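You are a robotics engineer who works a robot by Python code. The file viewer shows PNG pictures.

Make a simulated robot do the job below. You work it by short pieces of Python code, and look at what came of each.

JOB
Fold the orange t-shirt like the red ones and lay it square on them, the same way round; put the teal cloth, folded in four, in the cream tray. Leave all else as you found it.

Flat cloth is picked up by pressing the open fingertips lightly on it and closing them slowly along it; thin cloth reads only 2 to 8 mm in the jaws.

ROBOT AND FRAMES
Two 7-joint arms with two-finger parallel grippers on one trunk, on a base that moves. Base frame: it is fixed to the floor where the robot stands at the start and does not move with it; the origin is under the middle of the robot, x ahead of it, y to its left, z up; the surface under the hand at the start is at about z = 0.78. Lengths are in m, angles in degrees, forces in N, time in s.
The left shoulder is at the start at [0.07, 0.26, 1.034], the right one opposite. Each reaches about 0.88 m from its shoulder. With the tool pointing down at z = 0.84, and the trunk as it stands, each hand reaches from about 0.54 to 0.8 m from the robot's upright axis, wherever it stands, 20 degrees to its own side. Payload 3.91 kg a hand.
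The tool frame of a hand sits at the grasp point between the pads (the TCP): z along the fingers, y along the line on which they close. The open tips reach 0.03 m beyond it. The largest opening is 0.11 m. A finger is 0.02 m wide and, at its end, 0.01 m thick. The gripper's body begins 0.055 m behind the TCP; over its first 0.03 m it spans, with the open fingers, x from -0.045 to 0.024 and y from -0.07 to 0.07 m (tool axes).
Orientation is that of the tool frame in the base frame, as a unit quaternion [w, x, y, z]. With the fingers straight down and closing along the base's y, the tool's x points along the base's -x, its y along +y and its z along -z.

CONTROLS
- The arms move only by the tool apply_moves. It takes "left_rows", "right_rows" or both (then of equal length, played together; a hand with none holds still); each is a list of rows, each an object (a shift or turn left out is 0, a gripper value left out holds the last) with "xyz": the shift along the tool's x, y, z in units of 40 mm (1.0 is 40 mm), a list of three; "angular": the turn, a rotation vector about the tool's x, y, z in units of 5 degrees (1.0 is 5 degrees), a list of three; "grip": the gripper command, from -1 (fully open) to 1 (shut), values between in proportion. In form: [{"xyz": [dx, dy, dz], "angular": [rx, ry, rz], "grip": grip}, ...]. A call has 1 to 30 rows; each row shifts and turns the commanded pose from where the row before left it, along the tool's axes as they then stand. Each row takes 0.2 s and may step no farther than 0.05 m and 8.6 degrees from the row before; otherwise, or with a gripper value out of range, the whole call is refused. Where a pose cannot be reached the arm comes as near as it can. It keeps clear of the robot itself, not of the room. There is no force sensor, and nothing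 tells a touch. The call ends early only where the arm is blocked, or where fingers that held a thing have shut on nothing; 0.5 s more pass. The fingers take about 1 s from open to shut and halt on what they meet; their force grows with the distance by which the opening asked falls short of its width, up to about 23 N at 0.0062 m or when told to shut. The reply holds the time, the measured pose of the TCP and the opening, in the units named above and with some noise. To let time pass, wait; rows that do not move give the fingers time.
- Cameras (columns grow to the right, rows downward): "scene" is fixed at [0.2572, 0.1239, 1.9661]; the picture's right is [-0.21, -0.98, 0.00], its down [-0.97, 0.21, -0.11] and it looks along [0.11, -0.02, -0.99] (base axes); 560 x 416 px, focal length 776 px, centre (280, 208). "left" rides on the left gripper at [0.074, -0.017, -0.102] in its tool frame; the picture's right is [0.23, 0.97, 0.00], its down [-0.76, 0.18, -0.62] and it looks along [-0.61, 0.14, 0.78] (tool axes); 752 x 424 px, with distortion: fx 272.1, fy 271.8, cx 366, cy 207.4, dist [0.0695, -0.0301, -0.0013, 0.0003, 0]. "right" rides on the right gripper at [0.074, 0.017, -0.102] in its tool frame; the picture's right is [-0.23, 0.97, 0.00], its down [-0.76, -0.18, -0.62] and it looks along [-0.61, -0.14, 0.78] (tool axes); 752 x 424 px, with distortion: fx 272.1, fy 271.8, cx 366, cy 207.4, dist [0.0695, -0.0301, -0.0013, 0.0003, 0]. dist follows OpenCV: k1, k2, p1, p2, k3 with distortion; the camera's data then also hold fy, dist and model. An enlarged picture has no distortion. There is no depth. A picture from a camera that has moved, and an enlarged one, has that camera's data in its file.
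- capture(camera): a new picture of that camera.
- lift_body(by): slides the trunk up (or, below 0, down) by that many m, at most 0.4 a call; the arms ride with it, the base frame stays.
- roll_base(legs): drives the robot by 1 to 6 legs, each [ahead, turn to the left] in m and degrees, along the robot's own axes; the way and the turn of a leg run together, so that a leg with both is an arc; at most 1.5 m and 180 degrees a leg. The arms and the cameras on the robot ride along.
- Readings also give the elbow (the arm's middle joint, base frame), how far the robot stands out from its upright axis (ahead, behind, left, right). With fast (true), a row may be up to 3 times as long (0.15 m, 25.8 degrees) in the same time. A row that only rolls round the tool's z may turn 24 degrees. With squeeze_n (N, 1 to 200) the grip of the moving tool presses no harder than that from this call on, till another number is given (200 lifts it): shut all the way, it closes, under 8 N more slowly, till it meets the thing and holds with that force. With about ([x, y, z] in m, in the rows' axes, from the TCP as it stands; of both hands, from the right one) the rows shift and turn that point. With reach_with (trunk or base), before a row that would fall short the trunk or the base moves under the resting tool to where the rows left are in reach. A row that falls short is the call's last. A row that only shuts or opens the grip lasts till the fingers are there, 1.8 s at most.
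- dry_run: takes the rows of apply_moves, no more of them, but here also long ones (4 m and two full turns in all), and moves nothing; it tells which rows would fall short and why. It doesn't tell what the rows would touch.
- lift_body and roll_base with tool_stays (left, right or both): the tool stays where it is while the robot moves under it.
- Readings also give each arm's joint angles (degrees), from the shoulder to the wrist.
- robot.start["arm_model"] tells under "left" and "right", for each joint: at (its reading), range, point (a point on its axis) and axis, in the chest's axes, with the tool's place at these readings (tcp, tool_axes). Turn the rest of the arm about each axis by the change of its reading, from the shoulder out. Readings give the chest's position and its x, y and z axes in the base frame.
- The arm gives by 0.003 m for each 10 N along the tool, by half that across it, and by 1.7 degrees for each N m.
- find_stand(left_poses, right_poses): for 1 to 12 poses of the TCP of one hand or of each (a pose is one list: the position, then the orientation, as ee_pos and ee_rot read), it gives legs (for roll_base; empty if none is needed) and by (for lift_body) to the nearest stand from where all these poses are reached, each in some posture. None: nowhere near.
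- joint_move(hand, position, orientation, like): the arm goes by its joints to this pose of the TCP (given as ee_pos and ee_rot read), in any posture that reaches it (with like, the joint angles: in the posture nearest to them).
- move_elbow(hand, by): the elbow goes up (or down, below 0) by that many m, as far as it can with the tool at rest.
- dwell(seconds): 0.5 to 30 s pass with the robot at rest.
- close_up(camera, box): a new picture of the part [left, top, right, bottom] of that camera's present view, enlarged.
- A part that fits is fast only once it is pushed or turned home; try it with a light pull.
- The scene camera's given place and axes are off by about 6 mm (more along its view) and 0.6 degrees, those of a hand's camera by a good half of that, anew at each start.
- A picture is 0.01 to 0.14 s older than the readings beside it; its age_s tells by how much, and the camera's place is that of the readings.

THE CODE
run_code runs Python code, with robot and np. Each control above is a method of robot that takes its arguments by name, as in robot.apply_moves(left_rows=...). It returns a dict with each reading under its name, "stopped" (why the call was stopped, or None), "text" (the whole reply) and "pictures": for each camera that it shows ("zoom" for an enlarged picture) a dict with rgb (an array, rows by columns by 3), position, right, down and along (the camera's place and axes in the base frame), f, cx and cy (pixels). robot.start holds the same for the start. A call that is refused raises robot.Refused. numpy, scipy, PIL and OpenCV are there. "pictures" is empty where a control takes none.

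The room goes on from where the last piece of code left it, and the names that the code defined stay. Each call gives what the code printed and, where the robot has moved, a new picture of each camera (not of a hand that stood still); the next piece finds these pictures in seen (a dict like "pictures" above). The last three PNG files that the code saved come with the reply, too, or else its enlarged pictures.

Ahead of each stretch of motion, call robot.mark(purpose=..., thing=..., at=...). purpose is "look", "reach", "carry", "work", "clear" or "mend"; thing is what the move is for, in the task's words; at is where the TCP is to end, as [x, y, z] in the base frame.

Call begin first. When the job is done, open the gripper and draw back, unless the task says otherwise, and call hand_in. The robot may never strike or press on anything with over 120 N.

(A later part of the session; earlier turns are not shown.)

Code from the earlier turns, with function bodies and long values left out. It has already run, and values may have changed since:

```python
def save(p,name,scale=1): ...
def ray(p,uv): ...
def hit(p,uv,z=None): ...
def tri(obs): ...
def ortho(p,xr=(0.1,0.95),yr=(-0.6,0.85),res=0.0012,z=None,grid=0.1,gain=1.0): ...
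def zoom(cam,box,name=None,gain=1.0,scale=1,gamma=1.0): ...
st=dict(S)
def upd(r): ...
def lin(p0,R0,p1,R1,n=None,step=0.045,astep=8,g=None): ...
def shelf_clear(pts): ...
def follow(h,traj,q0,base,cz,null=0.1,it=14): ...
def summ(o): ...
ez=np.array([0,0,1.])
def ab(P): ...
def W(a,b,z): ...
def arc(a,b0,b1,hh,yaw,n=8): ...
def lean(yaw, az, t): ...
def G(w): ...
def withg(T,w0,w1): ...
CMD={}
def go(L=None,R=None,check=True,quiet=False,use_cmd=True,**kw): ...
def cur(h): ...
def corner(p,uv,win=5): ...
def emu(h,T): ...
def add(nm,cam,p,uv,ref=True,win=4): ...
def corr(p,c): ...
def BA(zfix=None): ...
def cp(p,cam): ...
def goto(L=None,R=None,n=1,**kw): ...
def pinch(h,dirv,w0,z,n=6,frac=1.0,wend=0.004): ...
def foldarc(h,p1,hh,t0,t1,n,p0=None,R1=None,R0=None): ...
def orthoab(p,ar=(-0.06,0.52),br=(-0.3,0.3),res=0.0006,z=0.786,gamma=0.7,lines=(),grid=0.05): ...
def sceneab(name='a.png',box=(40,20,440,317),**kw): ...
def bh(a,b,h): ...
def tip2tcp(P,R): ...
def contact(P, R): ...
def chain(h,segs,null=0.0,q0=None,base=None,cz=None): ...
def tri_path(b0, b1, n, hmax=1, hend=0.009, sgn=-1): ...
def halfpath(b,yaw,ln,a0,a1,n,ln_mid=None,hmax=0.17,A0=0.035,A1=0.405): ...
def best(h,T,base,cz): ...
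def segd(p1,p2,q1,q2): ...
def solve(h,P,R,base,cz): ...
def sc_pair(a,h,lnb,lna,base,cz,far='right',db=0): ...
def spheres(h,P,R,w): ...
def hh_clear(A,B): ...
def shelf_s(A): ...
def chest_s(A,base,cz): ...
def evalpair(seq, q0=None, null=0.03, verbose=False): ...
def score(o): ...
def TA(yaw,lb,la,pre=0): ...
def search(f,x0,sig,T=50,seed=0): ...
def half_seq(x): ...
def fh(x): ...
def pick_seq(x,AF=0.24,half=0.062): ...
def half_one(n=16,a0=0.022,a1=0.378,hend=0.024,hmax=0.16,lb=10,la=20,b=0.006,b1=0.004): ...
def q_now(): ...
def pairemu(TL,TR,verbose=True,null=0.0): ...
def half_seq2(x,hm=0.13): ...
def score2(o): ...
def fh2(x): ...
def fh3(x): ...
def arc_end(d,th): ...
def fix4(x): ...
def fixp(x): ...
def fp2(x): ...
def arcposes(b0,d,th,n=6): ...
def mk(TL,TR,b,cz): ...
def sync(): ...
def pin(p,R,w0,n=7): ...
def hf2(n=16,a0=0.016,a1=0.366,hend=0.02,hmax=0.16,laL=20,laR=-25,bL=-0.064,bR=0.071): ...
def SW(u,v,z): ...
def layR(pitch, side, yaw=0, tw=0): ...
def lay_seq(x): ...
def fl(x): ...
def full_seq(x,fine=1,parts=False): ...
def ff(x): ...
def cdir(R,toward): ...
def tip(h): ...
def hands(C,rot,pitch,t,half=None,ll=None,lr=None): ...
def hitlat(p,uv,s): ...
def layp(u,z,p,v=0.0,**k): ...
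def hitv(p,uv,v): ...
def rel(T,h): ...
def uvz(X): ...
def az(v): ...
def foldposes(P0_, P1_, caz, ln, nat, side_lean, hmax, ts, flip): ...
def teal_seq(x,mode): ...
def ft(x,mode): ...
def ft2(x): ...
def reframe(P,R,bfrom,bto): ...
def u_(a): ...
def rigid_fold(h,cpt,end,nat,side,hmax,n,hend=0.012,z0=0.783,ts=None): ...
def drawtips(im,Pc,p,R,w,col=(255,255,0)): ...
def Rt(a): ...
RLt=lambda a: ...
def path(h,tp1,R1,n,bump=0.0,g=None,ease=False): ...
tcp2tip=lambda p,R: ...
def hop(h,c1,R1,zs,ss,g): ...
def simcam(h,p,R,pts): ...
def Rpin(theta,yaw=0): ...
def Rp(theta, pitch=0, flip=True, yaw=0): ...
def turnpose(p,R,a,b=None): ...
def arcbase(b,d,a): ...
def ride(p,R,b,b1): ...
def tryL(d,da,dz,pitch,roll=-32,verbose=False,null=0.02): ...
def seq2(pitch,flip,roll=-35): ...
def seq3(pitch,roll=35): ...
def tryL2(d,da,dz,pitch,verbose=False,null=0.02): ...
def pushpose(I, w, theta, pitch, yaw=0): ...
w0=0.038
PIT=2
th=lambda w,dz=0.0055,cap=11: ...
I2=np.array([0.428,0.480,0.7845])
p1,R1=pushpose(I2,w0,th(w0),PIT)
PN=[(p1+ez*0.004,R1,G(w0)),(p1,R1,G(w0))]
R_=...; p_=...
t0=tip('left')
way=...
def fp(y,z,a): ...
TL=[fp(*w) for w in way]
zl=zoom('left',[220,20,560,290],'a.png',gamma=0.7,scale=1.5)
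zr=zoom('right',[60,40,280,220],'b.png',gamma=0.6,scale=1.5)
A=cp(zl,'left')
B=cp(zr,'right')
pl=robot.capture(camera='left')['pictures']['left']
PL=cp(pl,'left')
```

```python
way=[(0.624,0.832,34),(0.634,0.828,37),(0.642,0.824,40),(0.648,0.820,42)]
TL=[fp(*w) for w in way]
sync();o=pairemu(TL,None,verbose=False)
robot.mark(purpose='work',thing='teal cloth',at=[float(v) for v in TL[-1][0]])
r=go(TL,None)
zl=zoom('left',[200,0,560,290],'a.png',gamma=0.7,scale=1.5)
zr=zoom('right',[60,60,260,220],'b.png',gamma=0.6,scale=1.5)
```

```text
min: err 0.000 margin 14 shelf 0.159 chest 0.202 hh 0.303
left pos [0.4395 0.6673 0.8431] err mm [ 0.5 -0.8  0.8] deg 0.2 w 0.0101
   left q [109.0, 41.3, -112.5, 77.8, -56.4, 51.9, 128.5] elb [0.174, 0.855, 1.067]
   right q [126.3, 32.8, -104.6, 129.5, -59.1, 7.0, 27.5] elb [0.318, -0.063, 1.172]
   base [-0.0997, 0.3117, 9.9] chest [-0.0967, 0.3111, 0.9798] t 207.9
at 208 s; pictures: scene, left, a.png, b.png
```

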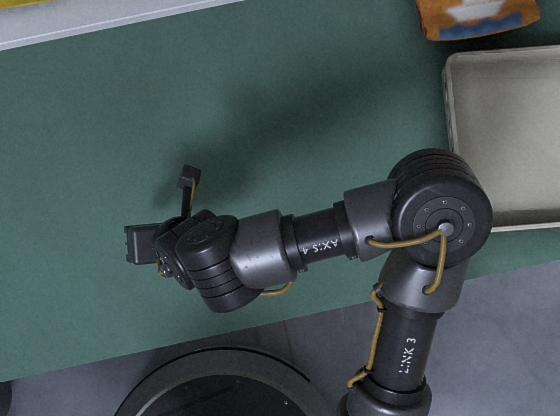

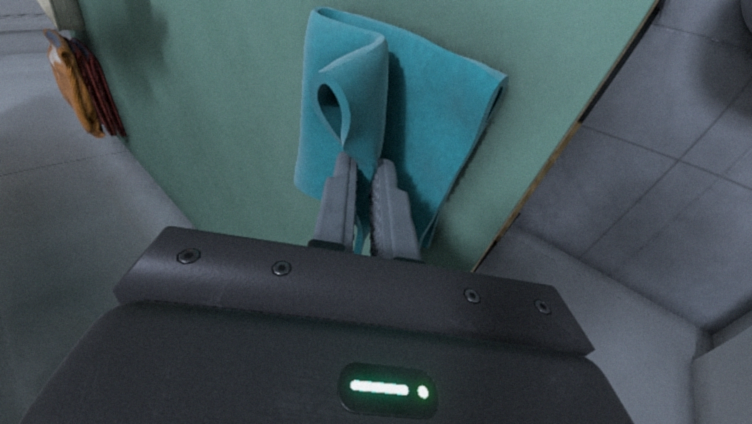

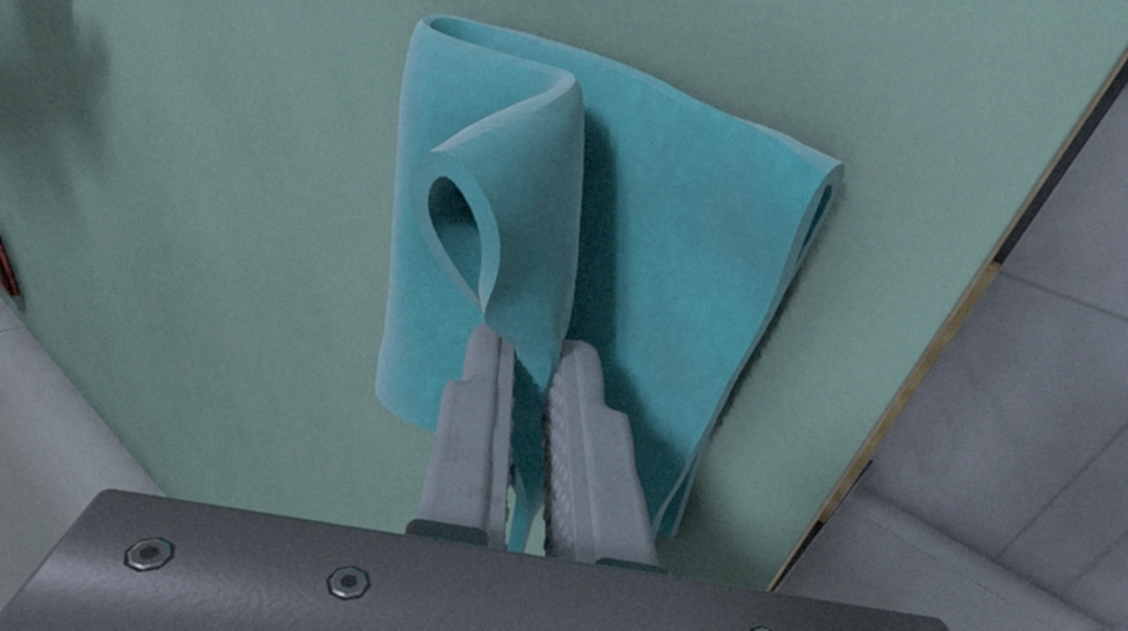

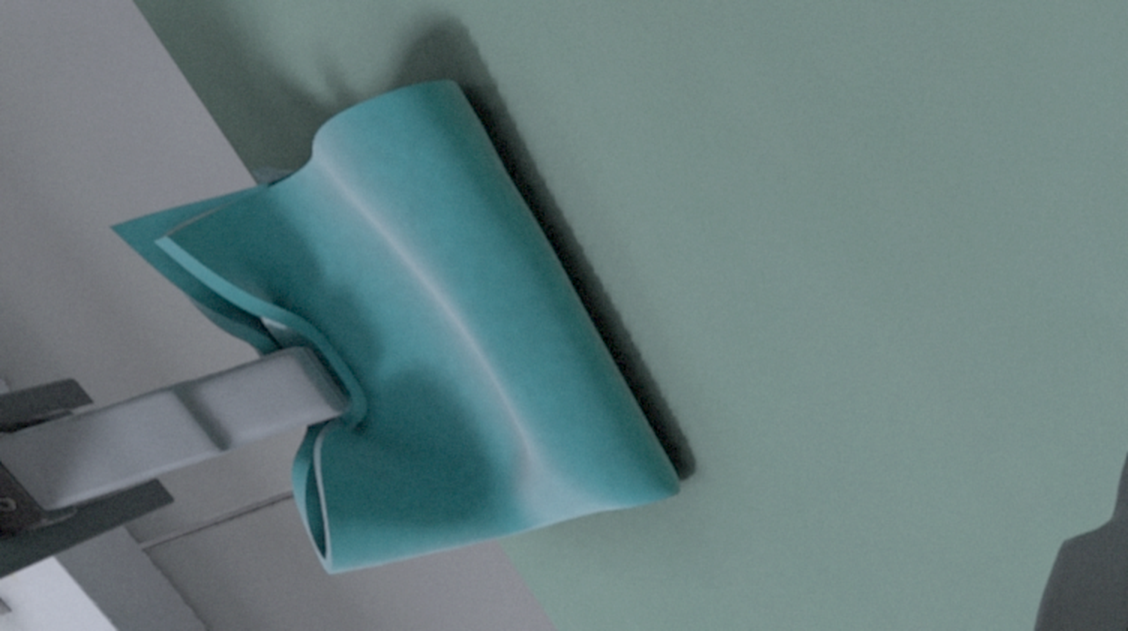

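```python
A=cp(zl,'left');B=cp(zr,'right')
F=tri([(A,(421/1.5,20/1.5)),(B,(679/1.5,488/1.5))]);print('fold near',F)
print('fold far',tri([(A,(376/1.5,392/1.5)),(B,(456/1.5,82/1.5))]))
Lc_=tri([(A,(432/1.5,152/1.5)),(B,(330/1.5,573/1.5))]);print('loop corner',Lc_)
K=tri([(A,(570/1.5,75/1.5)),(B,(535/1.5,527/1.5))]);print('knee',K)
E=hit(A,(843/1.5,164/1.5),0.789);print('left end',E,hit(A,(676/1.5,535/1.5),0.783))
print('shadow line',hit(B,(696/1.5,470/1.5),0.781),hit(B,(478/1.5,75/1.5),0.781))
print('flap',np.linalg.norm(F[0]-K[0])+np.linalg.norm(K[0]-Lc_[0]),'base',np.linalg.norm(F[0]-E))
```

```text
fold near (array([0.37674044, 0.56259028, 0.79167153]), [0.0014318493664803851, 0.0014318493664804443])
fold far (array([0.50295684, 0.55768054, 0.79584615]), [0.007779350081783864, 0.007779350081783938])
loop corner (array([0.38622844, 0.64455923, 0.85563587]), [0.00103443937424962, 0.0010344393742495895])
knee (array([0.37579206, 0.63101083, 0.80492093]), [0.0012775242292453444, 0.0012775242292454394])
left end [0.37849348 0.69157122 0.789     ] [0.49223122 0.6926237  0.783     ]
shadow line [0.37749296 0.56748707 0.781     ] [0.4994022  0.56248803 0.781     ]
flap 0.12321890675513067 base 0.1290205193840717
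at 208 s; pictures: none, as the robot has not moved
```

```python
def fq(x,y,z,a,yaw,g=None):
    R=Rp(a,PIT,False,yaw);return (tip2tcp(np.array([x,y,z]),R),R,g)
TL=[fq(0.4385,0.652,0.818,44,-1),fq(0.4385,0.653,0.819,44,-1,G(0.022)),fq(0.4385,0.654,0.822,44,-1,G(0.034)),
    fq(0.4385,0.662,0.827,44,-1,G(0.038)),fq(0.4385,0.675,0.835,43,-1,G(0.038)),fq(0.4385,0.690,0.848,40,-1,G(0.04)),fq(0.4385,0.697,0.866,34,-1,G(0.044))]
sync();o=pairemu(TL,None,verbose=False)
robot.mark(purpose='clear',thing='teal cloth',at=[float(v) for v in TL[-1][0]])
r=go(TL,None)
zl=zoom('left',[200,0,520,260],'a.png',gamma=0.7,scale=1.5)
zr=zoom('right',[80,70,240,210],'b.png',gamma=0.6,scale=1.5)
pl=robot.capture(camera='left')['pictures']['left']
save(ortho(cp(pl,'left'),(0.33,0.56),(0.50,0.74),0.0004,z=0.793,grid=0.05,gain=1.3),'c.png')
```

```text
min: err 0.000 margin 14 shelf 0.136 chest 0.202 hh 0.352
left pos [0.4387 0.7132 0.8917] err mm [ 1.  -0.6  0.8] deg 0.2 w 0.0443
   left q [120.1, 38.2, -123.4, 72.9, -62.3, 56.1, 123.8] elb [0.166, 0.838, 1.122]
   right q [126.4, 32.8, -104.6, 129.5, -59.2, 7.1, 27.5] elb [0.318, -0.063, 1.172]
   base [-0.0997, 0.3117, 10.0] chest [-0.0967, 0.3109, 0.9795] t 210.2
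at 210 s; pictures: scene, left, a.png, b.png, c.png
```

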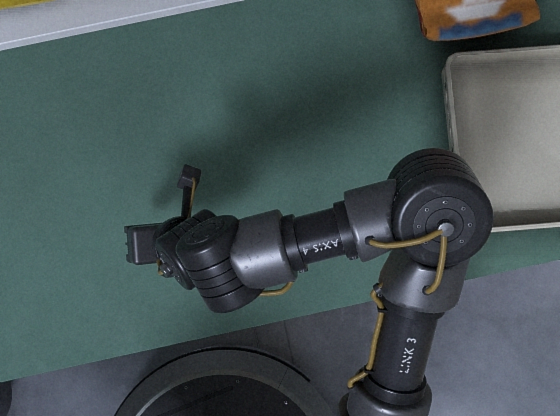

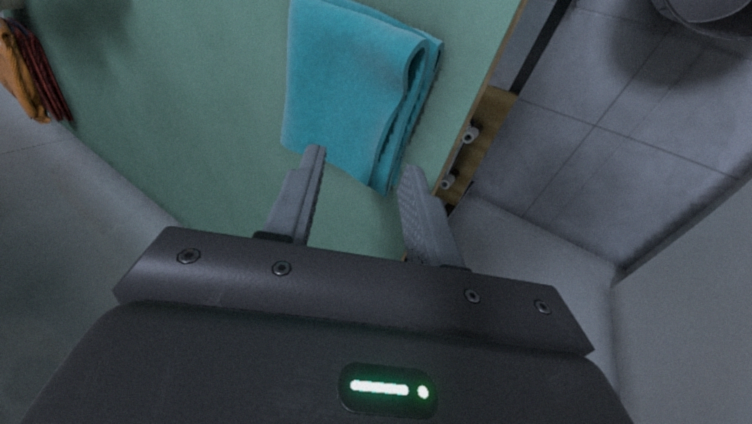

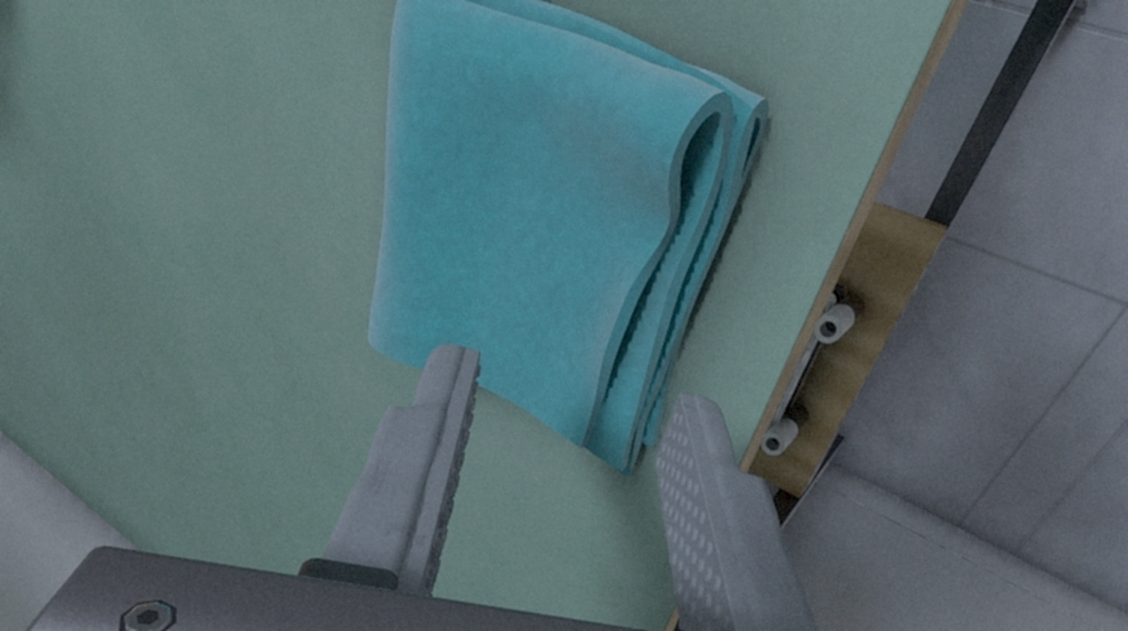

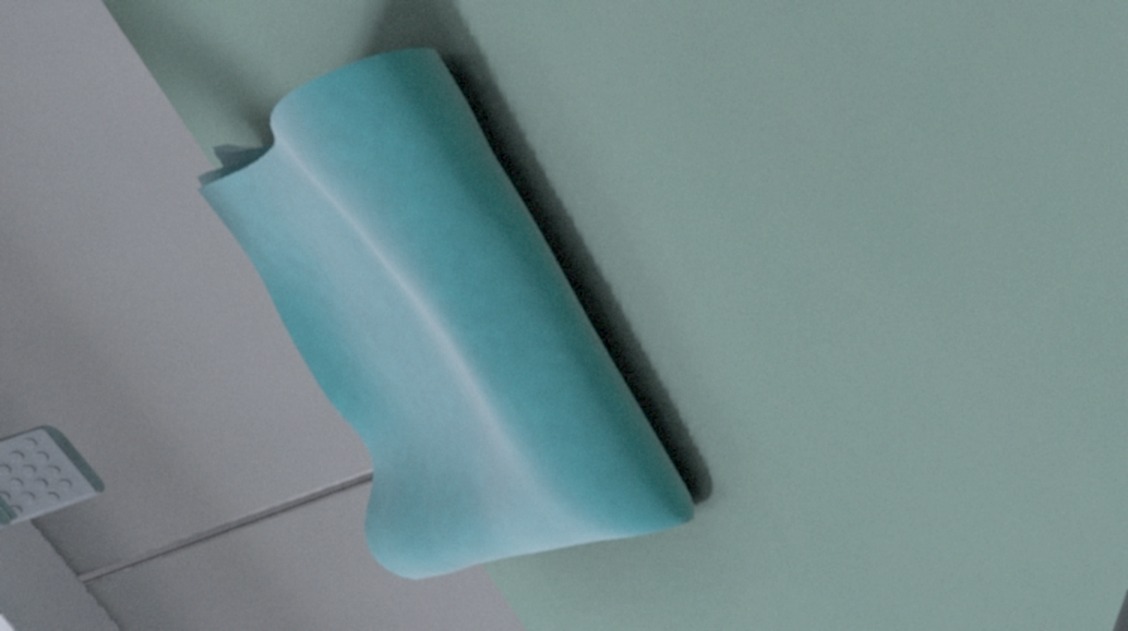

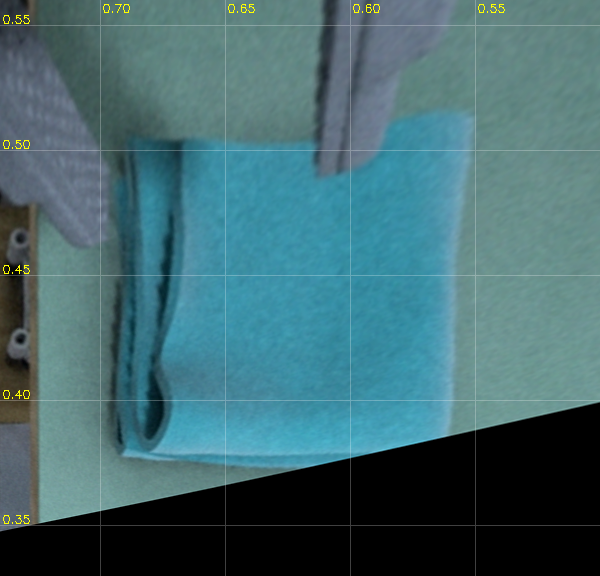

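```python
ps=robot.capture(camera='scene')['pictures']['scene'];PS=cp(ps,'scene')
save(ortho(PS,(0.2,0.9),(-0.52,-0.05),0.0008,z=0.827,grid=0.05,gain=1.0),'a.png')
pr=robot.capture(camera='right')['pictures']['right']
save(ortho(cp(pr,'right'),(-2.2,0.6),(-2.0,2.0),0.005,z=0.0,grid=0.5,gain=1.3),'b.png')
print([k for k in robot.start['pictures']])
ims=[np.ascontiguousarray(robot.start['pictures'][k]['rgb']) for k in('left','right')]
save(np.vstack(ims),'c.png')
A=cp(zl,'left');B=cp(zr,'right')
print('fold2 shadow',hit(B,(712/1.5,495/1.5),0.781),hit(B,(470/1.5,40/1.5),0.781))
```

```text
['scene', 'right', 'left']
fold2 shadow [0.37670348 0.56965123 0.781     ] [0.49889408 0.560706   0.781     ]
at 210 s; pictures: a.png, b.png, c.png
```

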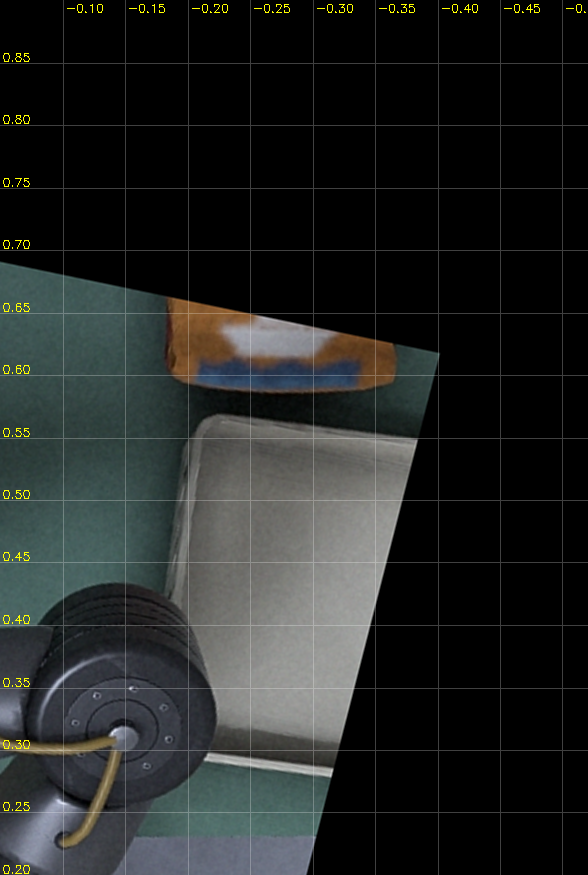

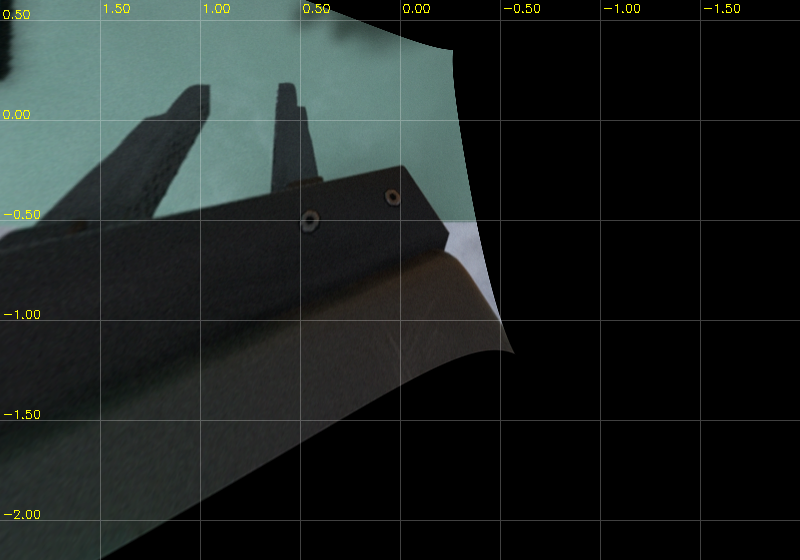

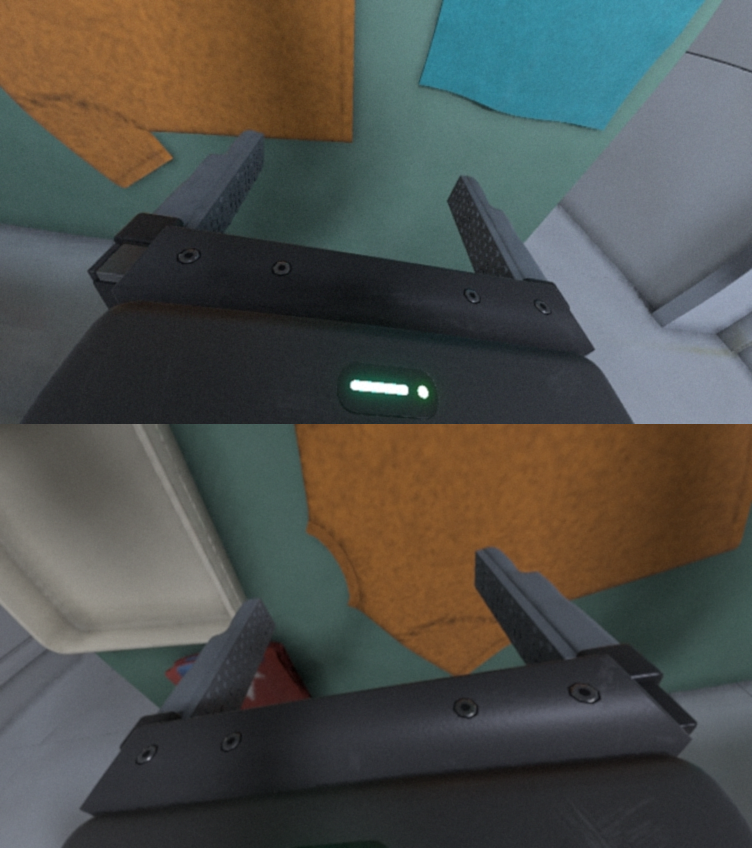

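```python
sync();b2=tuple(st['robot x, y, heading']);cz2=st['chest position'][2]
I3=np.array([0.437,0.601,0.7905]);w3=0.046;YW=-3
th3=lambda w:th(w,0.0108,15)
p3,R3=pushpose(I3,w3,th3(w3),PIT,YW);p3e,R3e=pushpose(I3,0.012,th3(0.012),PIT,YW)
AP=path('left',p3+0.03*R3.apply([0,0,1])+ez*0.04,R3,6,bump=0.012,g=G(w3))
def Rl(yaw,tilt,pitch=0): return Rp(-tilt,pitch,False,yaw)   # packet trails toward yaw+90
pR,RR=cur('right')
def plan(yawF,Rc,tc,legs,tilts=(12,18,24,28),pitch=0,verbose=False,ctr=(0.42,-0.32)):
    seq=mk(AP+[(p3,R3,None),(p3e,R3e,None)]+lin(p3e,R3e,tip2tcp(np.array(tc),Rc),Rc,n=5),[(pR,RR,None)],b2,cz2)
    n1=len(seq);pc=tip2tcp(np.array(tc),Rc);b=b2
    for d,a in legs:
        for s in(0.125,0.25,0.5,0.75,1):
            bb=arcbase(b,d*s,a*s);seq.append((ride(pc,Rc,b2,bb),ride(pR,RR,b2,bb),bb,cz2))
        b=bb
    n2=len(seq);pl_,Rl_=seq[-1][0];pr_=seq[-1][1]
    u=u_(yawF+90);C_=np.array([ctr[0],ctr[1],0])
    T=[(tip2tcp(C_+u*s+ez*z,Rl(yawF,t,pitch)),Rl(yawF,t,pitch),None) for (s,z),t in zip(((0.05,0.90),(0.025,0.86),(0,0.83),(-0.028,0.80)),tilts)]
    seq+=mk(lin(pl_,Rl_,T[0][0],T[0][1],n=5)+T[1:],[pr_],b,cz2)
    o,q=evalpair(seq,q0=q_now(),null=0.02,verbose=verbose)
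    print('base',np.round(b,3),'carry end',pl_.round(3),'turn left to do %.0f'%np.degrees((Rl_.inv()*T[0][1]).magnitude()))
    for nm,sl in(('pick',slice(0,n1)),('carry',slice(n1,n2)),('lay',slice(n2,None))):
        print('  ',nm,'err %.3f m %.0f shL %.3f shR %.3f ch %.3f hh %.3f'%(o[sl,0].max(),o[sl,1].min(),o[sl,2].min(),o[sl,6].min(),o[sl,3].min(),o[sl,8].min()),o[sl,1].round())
plan(-96.5,Rl(-10,5,14),(0.44,0.585,0.95),[(0,-78),(0.12,0)],pitch=6)
plan(-186.5,Rl(-50,10,10),(0.44,0.585,0.95),[(0,-78),(0.12,0)])
```

```text
base [-5.200e-02  2.000e-01 -6.805e+01] carry end [ 0.325 -0.261  0.979] turn left to do 13
   pick err 0.000 m 8 shL 0.121 shR 0.182 ch 0.215 hh 0.167 [19. 17. 15. 12. 10.  8. 10.  8.  9.  9.  9. 10. 10.]
   carry err 0.000 m 10 shL 0.071 shR 0.222 ch 0.216 hh 0.198 [10. 10. 10. 10. 10. 10. 10. 10. 10. 10.]
   lay err 0.000 m 8 shL 0.097 shR 0.554 ch 0.217 hh 0.193 [10. 10. 10. 11. 11. 11. 10.  8.]
base [-5.200e-02  2.000e-01 -6.805e+01] carry end [ 0.327 -0.261  0.979] turn left to do 57
   pick err 0.000 m 8 shL 0.119 shR 0.182 ch 0.215 hh 0.167 [19. 17. 15. 12. 10.  8. 10.  8. 10. 11. 13. 14. 15.]
   carry err 0.000 m 14 shL 0.061 shR 0.222 ch 0.220 hh 0.217 [15. 15. 15. 14. 14. 14. 14. 14. 14. 14.]
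   lay err 0.000 m 9 shL 0.020 shR 0.554 ch 0.214 hh 0.238 [16. 18. 19. 15.  9. 22. 26. 27.]
at 210 s; pictures: none, as the robot has not moved
```

```python
AP=path('left',p3+0.03*R3.apply([0,0,1])+ez*0.036,R3,7,bump=0.014,g=G(w3))
robot.mark(purpose='reach',thing='teal cloth',at=[float(v) for v in p3])
r=go(AP,None)
zl=zoom('left',[240,10,560,270]);im=np.clip(255*(zl['rgb']/255.)**0.7,0,255).astype(np.uint8)
drawtips(im,cp(zl,'left'),p3,R3,w3);save(im,'a.png',1.5)
```

```text
left pos [0.4347 0.5724 0.8522] err mm [ 0.2 -0.3  0.4] deg 0.3 w 0.0443
   left q [123.3, 9.6, -122.5, 90.1, -73.9, 25.7, 150.7] elb [0.24, 0.673, 1.173]
   right q [126.4, 32.8, -104.6, 129.5, -59.2, 7.1, 27.5] elb [0.318, -0.063, 1.172]
   base [-0.0997, 0.3117, 10.0] chest [-0.0967, 0.3111, 0.9794] t 212.0
at 212 s; pictures: scene, left, a.png
```

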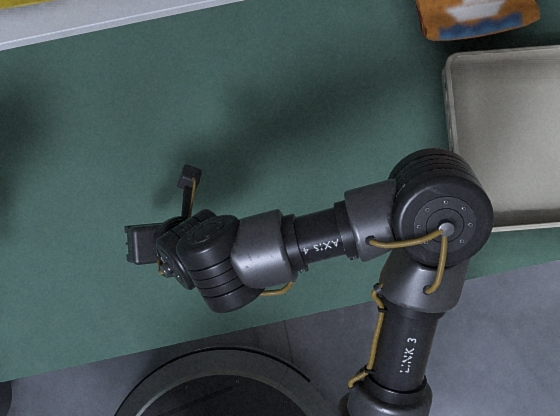

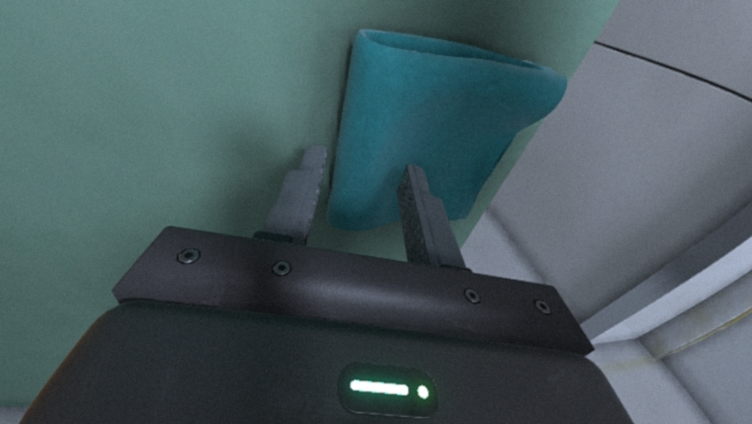

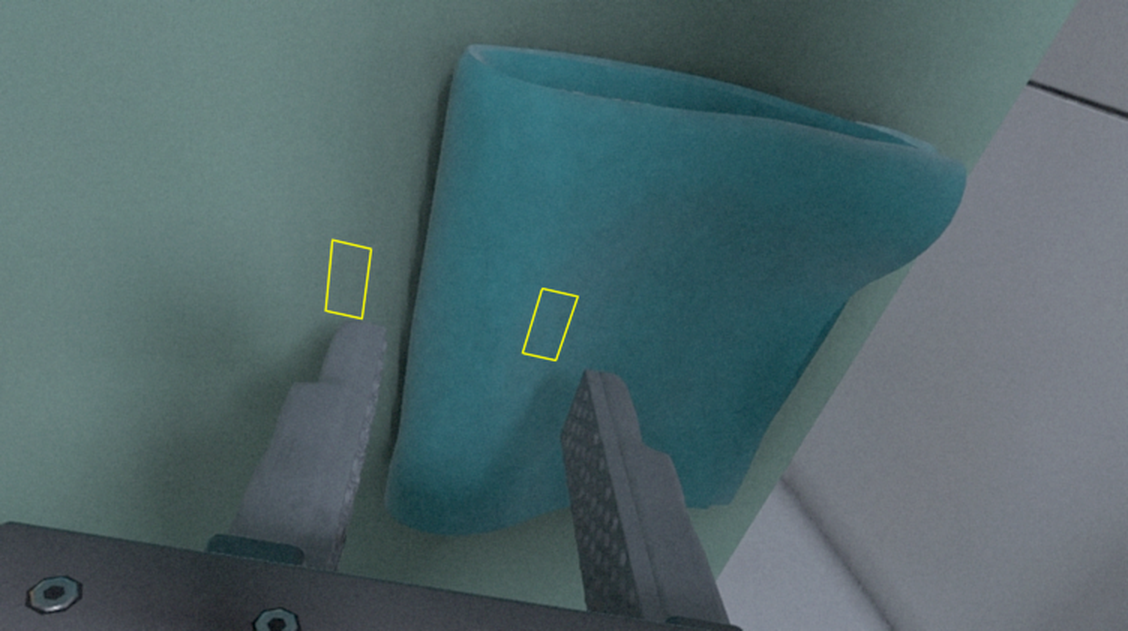

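```python
I3=np.array([0.437,0.606,0.7905]);w3=0.0445
p3,R3=pushpose(I3,w3,th3(w3),PIT,YW)
PN=[(p3+ez*0.016,R3,None),(p3+ez*0.004,R3,None),(p3,R3,None)]
for w in np.linspace(w3,0.011,8)[1:]:
    p_,R_=pushpose(I3,w,th3(w),PIT,YW);PN.append((p_,R_,G(w)))
PN.append((p_,R_,1.0))
robot.mark(purpose='reach',thing='teal cloth',at=[float(v) for v in p_])
r=go(PN,None)
zl=zoom('left',[240,10,560,270],'a.png',gamma=0.7,scale=1.5)
zr=zoom('right',[80,70,240,210],'b.png',gamma=0.6,scale=1.5)
```

```text
left pos [0.4357 0.5917 0.8204] err mm [ 0.4 -1.3  2.1] deg 0.2 w 0.0128
   left q [120.7, 9.3, -125.6, 91.1, -73.2, 21.3, 151.1] elb [0.25, 0.673, 1.156]
   right q [126.4, 32.8, -104.6, 129.5, -59.2, 7.2, 27.5] elb [0.318, -0.063, 1.171]
   base [-0.0997, 0.3117, 10.0] chest [-0.097, 0.3107, 0.9789] t 215.3
at 215 s; pictures: scene, left, a.png, b.png
```

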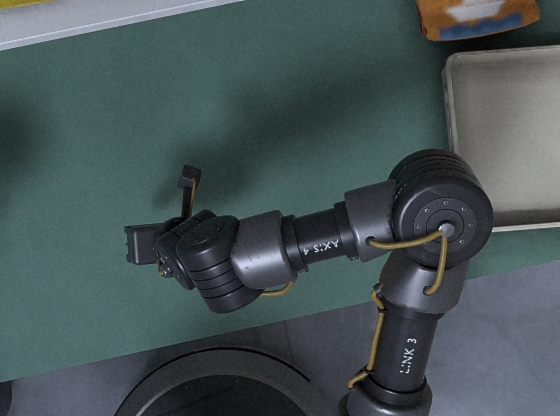

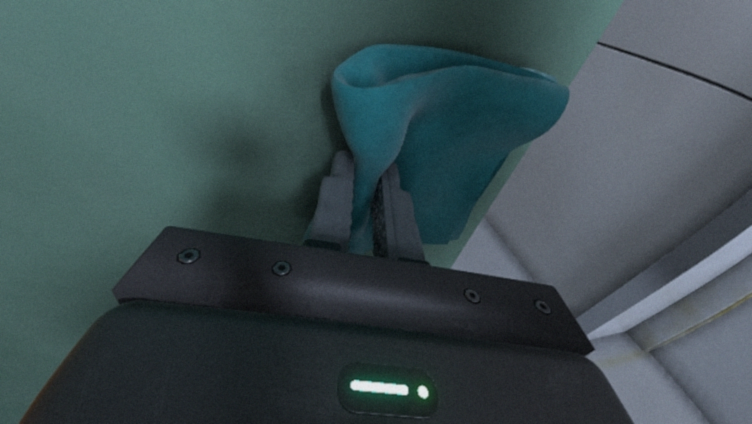

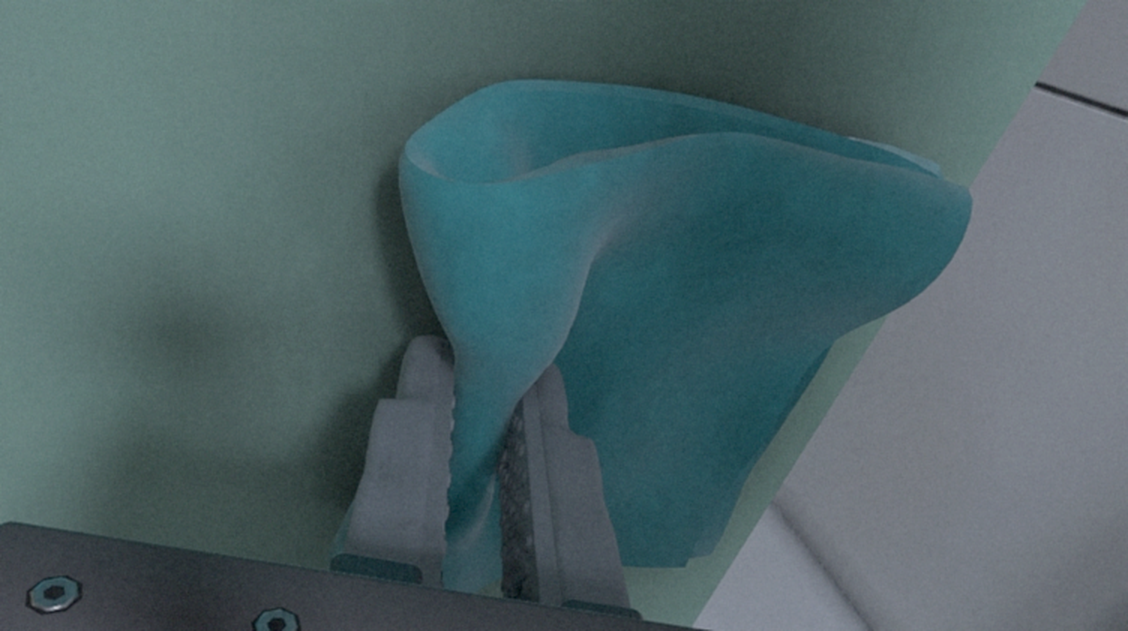

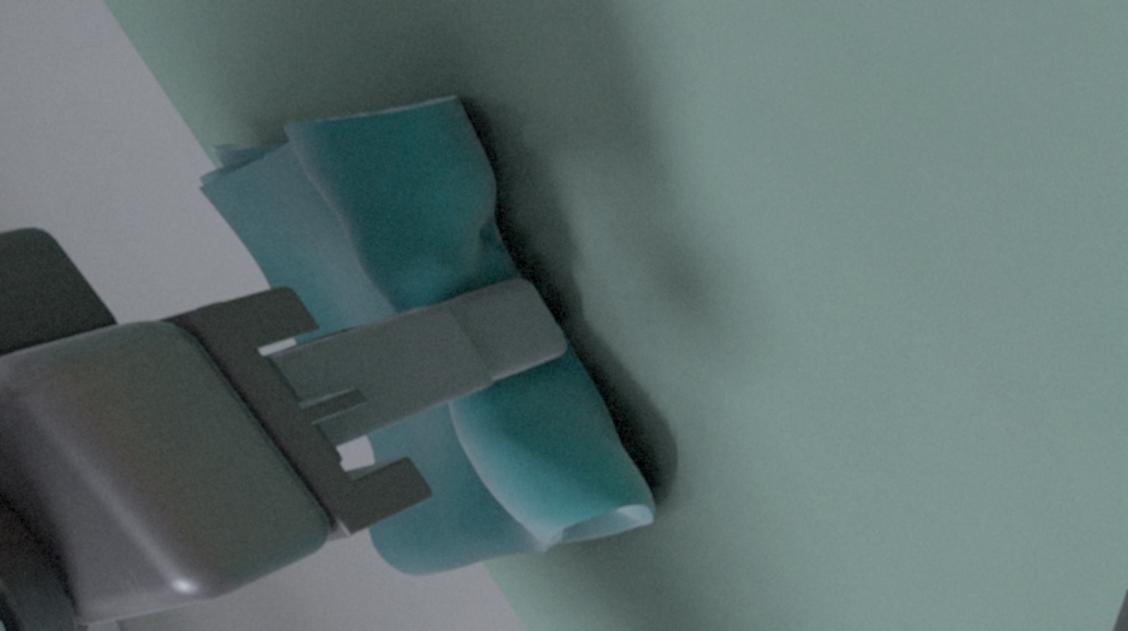

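```python
t0=tip('left');print(t0)
way=[((0.437,0.603,0.803),-3,15,2),((0.437,0.611,0.825),-4,14,3),((0.437,0.618,0.853),-5,13,4),((0.438,0.620,0.885),-7,11,6),((0.439,0.614,0.918),-9,9,7),((0.440,0.604,0.944),-11,7,8),((0.440,0.596,0.955),-12,6,8)]
TL=[(tip2tcp(np.array(p),Rl(y,t,pi)),Rl(y,t,pi),None) for p,y,t,pi in way]
sync();o=pairemu(TL,None,verbose=False)
robot.mark(purpose='carry',thing='teal cloth',at=[0.39,-0.32,0.83])
r=go(TL,None)
zl=zoom('left',[220,0,560,270],'a.png',gamma=0.7,scale=1.5)
zr=zoom('right',[0,40,240,280],'b.png',gamma=0.6,scale=1.5)
```

```text
[0.43672196 0.60069469 0.78937989]
min: err 0.000 margin 9 shelf 0.110 chest 0.202 hh 0.187
left pos [0.4359 0.5924 0.9851] err mm [ 0.6 -1.4  0.6] deg 0.3 w 0.0124
   left q [138.5, 13.9, -125.2, 86.9, -71.2, 37.6, 134.4] elb [0.172, 0.69, 1.247]
   right q [126.5, 32.8, -104.6, 129.5, -59.2, 7.2, 27.5] elb [0.318, -0.063, 1.171]
   base [-0.0997, 0.3117, 9.9] chest [-0.0966, 0.311, 0.9788] t 217.4
at 218 s; pictures: scene, left, a.png, b.png
```

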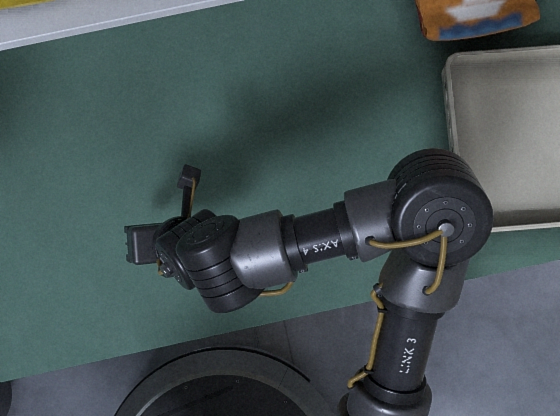

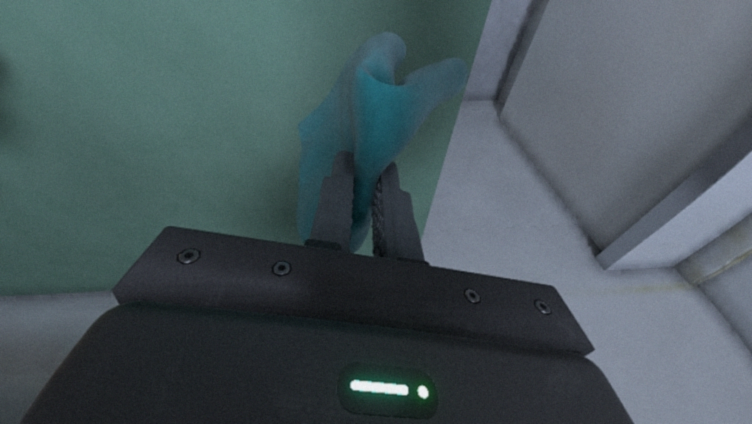

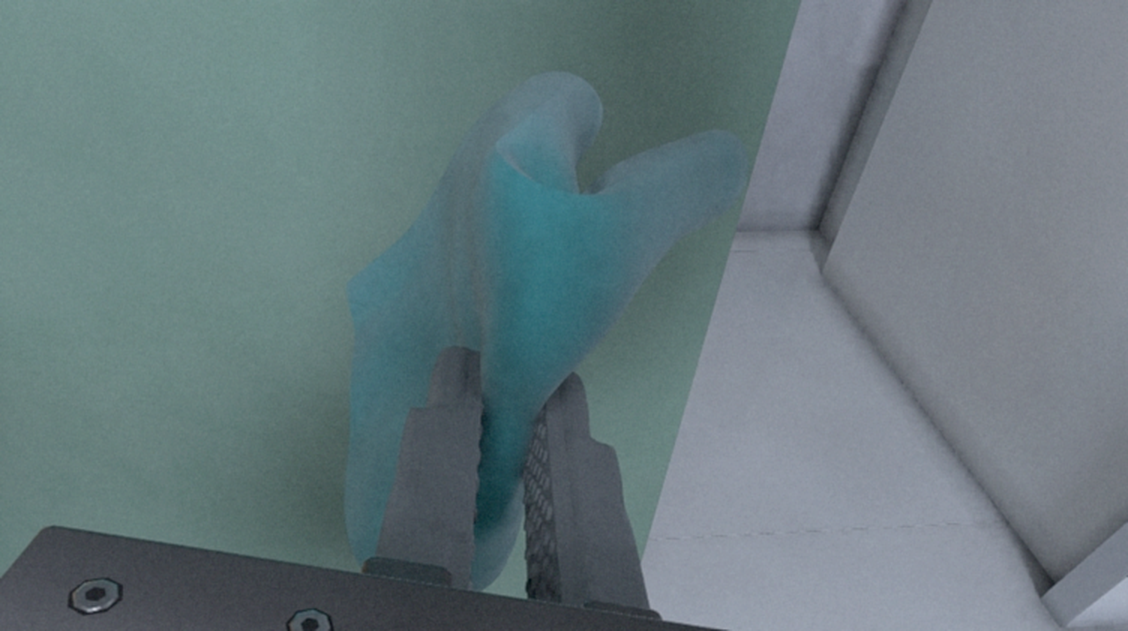

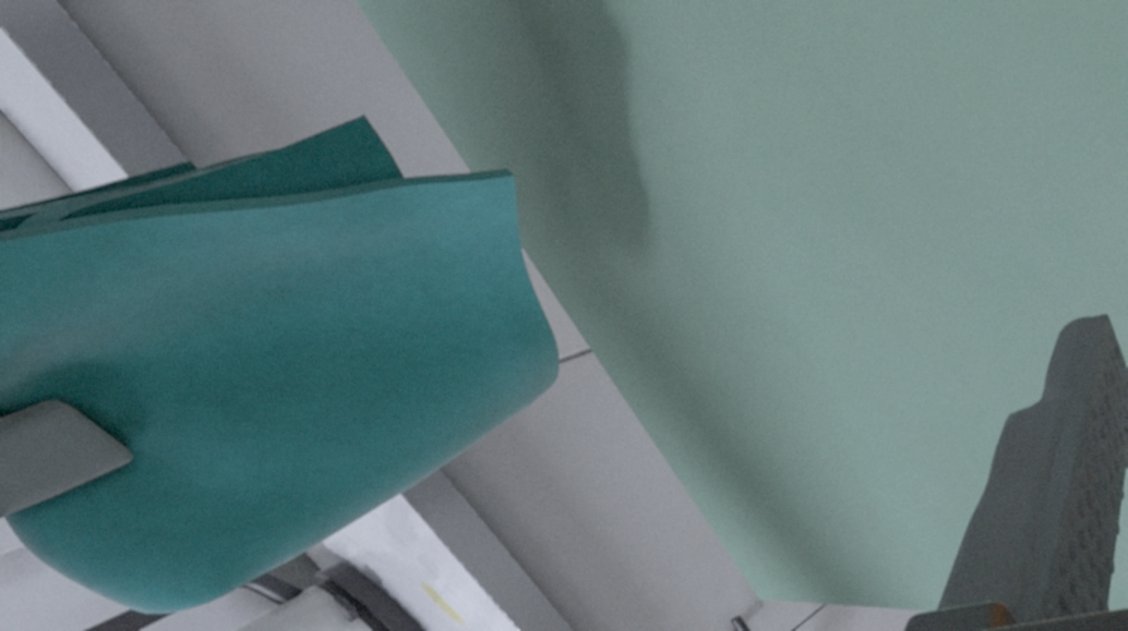

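```python
A=cp(zl,'left');B=cp(zr,'right')
print('open corner outer',tri([(A,(348/1.5,290/1.5)),(B,(512/1.5,175/1.5))]))
print('loop corner',tri([(A,(545/1.5,80/1.5)),(B,(556/1.5,375/1.5))]))
def onplane(P_,uv,p0,n):
    d=ray(P_,uv);o=np.array(P_['position']);return o+d*((p0-o)@n)/(d@n)
n_=u_(78)
for off in(-0.02,0,0.02):
    print(off,[onplane(B,np.array(uv)/1.5,tip('left')+n_*off,n_).round(3) for uv in((512,175),(556,375),(365,118))])
pc,Rc=cur('left');pR,RR=cur('right');sync();b2=tuple(st['robot x, y, heading']);cz2=st['chest position'][2]
for up in(0,0.02):
    seq=[];b=b2
    for d,a in [(0,-78),(0.12,0)]:
        for s in(0.1,0.2,0.3,0.4,0.5,0.6,0.7,0.8,1):
            bb=arcbase(b,d*s,a*s);seq.append((ride(pc+ez*up,Rc,b2,bb),ride(pR,RR,b2,bb),bb,cz2))
        b=bb
    o,q=evalpair(seq,q0=q_now(),null=0);print(up,o[:,2].round(3),o[:,1].min())
```

```text
open corner outer (array([0.47882767, 0.54229019, 0.84221236]), [0.001843779722799538, 0.0018437797227994852])
loop corner (array([0.4064222 , 0.61704795, 0.8403777 ]), [0.0005951097344441578, 0.0005951097344442675])
-0.02 [array([0.481, 0.567, 0.831]), array([0.407, 0.582, 0.852]), array([0.505, 0.562, 0.862])]
0 [array([0.484, 0.587, 0.822]), array([0.406, 0.603, 0.845]), array([0.509, 0.581, 0.855])]
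0.02 [array([0.487, 0.606, 0.814]), array([0.406, 0.624, 0.838]), array([0.514, 0.601, 0.848])]
0 [0.078 0.056 0.044 0.043 0.052 0.072 0.095 0.126 0.173 0.169 0.164 0.16
 0.155 0.151 0.146 0.142 0.137 0.128] 12.944805036170479
0.02 [0.078 0.056 0.044 0.043 0.05  0.061 0.083 0.116 0.183 0.178 0.174 0.169
 0.165 0.16  0.156 0.151 0.147 0.138] 11.606523088483556
at 218 s; pictures: none, as the robot has not moved
```

```python
def plan2(yawF,legs,tilts,pitch=0,ctr=(0.42,-0.32),verbose=False):
    b=b2
    for d,a in legs:b=arcbase(b,d,a)
    pl_,Rl_=ride(pc+ez*0.02,Rc,b2,b);pr_=ride(pR,RR,b2,b)
    u=u_(yawF+90);C_=np.array([ctr[0],ctr[1],0])
    T=[(tip2tcp(C_+u*s+ez*z,Rl(yawF,t,pitch)),Rl(yawF,t,pitch),None) for (s,z),t in zip(((0.045,0.91),(0.02,0.865),(-0.005,0.83),(-0.03,0.805)),tilts)]
    o,q=evalpair(mk([(pl_,Rl_,None)]+lin(pl_,Rl_,T[0][0],T[0][1],n=5)+T[1:],[pr_],b,cz2),q0=q_now(),null=0.02,verbose=verbose)
    print(yawF,legs,pitch,np.round(b,3),pl_.round(3),'rot %.0f'%np.degrees((Rl_.inv()*T[0][1]).magnitude()),'err %.3f sh %.3f ch %.3f hh %.3f'%(o[:,0].max(),o[:,2].min(),o[:,3].min(),o[:,8].min()),o[:,1].round())
for legs in([(0,-72),(0.11,0)],[(0,-78),(0.12,0)],[(0,-84),(0.16,0)],[(0,-88),(0.18,12)]):
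    for pitch in(0,6):
        plan2(-96.5,legs,(26,32,35,36),pitch)
plan2(-186.5,[(0,-78),(0.12,0)],(26,32,35,36),0)
```

```text
-96.5 [(0, -72), (0.11, 0)] 0 [-4.500e-02  2.140e-01 -6.205e+01] [ 0.388 -0.205  1.005] rot 24 err 0.001 sh 0.114 ch 0.178 hh 0.119 [11. 11. 11.  9.  3.  0.  0.  0.  0.]
-96.5 [(0, -72), (0.11, 0)] 6 [-4.500e-02  2.140e-01 -6.205e+01] [ 0.388 -0.205  1.005] rot 23 err 0.000 sh 0.114 ch 0.183 hh 0.116 [11. 12. 12. 13. 10.  7. 12. 10.  9.]
-96.5 [(0, -78), (0.12, 0)] 0 [-5.200e-02  2.000e-01 -6.805e+01] [ 0.335 -0.262  1.005] rot 22 err 0.000 sh 0.137 ch 0.189 hh 0.165 [11. 10. 10. 10.  7.  3.  8.  7.  6.]
-96.5 [(0, -78), (0.12, 0)] 6 [-5.200e-02  2.000e-01 -6.805e+01] [ 0.335 -0.262  1.005] rot 21 err 0.000 sh 0.137 ch 0.194 hh 0.165 [11. 11. 11. 12. 11.  9. 11.  9.  8.]
-96.5 [(0, -84), (0.16, 0)] 0 [-5.300e-02  1.570e-01 -7.405e+01] [ 0.284 -0.342  1.005] rot 21 err 0.000 sh 0.120 ch 0.195 hh 0.210 [11. 10.  9.  8.  7.  7.  6.  5.  5.]
-96.5 [(0, -84), (0.16, 0)] 6 [-5.300e-02  1.570e-01 -7.405e+01] [ 0.284 -0.342  1.005] rot 20 err 0.000 sh 0.094 ch 0.195 hh 0.214 [11. 11. 10.  9.  9.  9.  8.  7.  6.]
-96.5 [(0, -88), (0.18, 12)] 0 [-4.100e-02  1.400e-01 -6.605e+01] [ 0.362 -0.308  1.005] rot 22 err 0.000 sh 0.121 ch 0.192 hh 0.135 [11. 10. 10.  9.  9.  9.  8.  7.  6.]
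-96.5 [(0, -88), (0.18, 12)] 6 [-4.100e-02  1.400e-01 -6.605e+01] [ 0.362 -0.308  1.005] rot 22 err 0.000 sh 0.106 ch 0.195 hh 0.140 [11. 11. 11. 11. 11. 11. 10.  9.  8.]
-186.5 [(0, -78), (0.12, 0)] 0 [-5.200e-02  2.000e-01 -6.805e+01] [ 0.335 -0.262  1.005] rot 96 err 0.000 sh 0.003 ch 0.195 hh 0.215 [11. 17. 18. 16. 15. 13. 17. 18. 19.]
at 218 s; pictures: none, as the robot has not moved
```

```python
robot.mark(purpose='carry',thing='teal cloth',at=[0.39,-0.32,0.83])
r=go([(pc+ez*0.02,Rc,None)],None,quiet=True)
r=upd(robot.roll_base(legs=[[0,-76],[0.12,0]]));CMD.clear();print(r['stopped'],r['robot x, y, heading'],r['chest position'],r['left_gripper_width']);sync()
print(tip('left'),tip('right'),r['left_elbow'],r['right_elbow'])
pl=robot.capture(camera='left')['pictures']['left']
save(ortho(cp(pl,'left'),(0.2,0.9),(-0.6,-0.05),0.0009,z=0.827,grid=0.05,gain=1.2),'a.png')
```

```text
left pos [0.4361 0.5926 1.0045] err mm [ 0.8 -1.2 -0. ] deg 0.4 w 0.0124
None [-0.0432, 0.1986, -64.8] [-0.0447, 0.2, 0.9788] 0.0118
[ 0.36943156 -0.24482317  0.9756697 ] [ 0.04494036 -0.27549295  0.86518464] [0.383, 0.041, 1.254] [-0.297, -0.298, 1.171]
at 225 s; pictures: scene, right, left, a.png
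```

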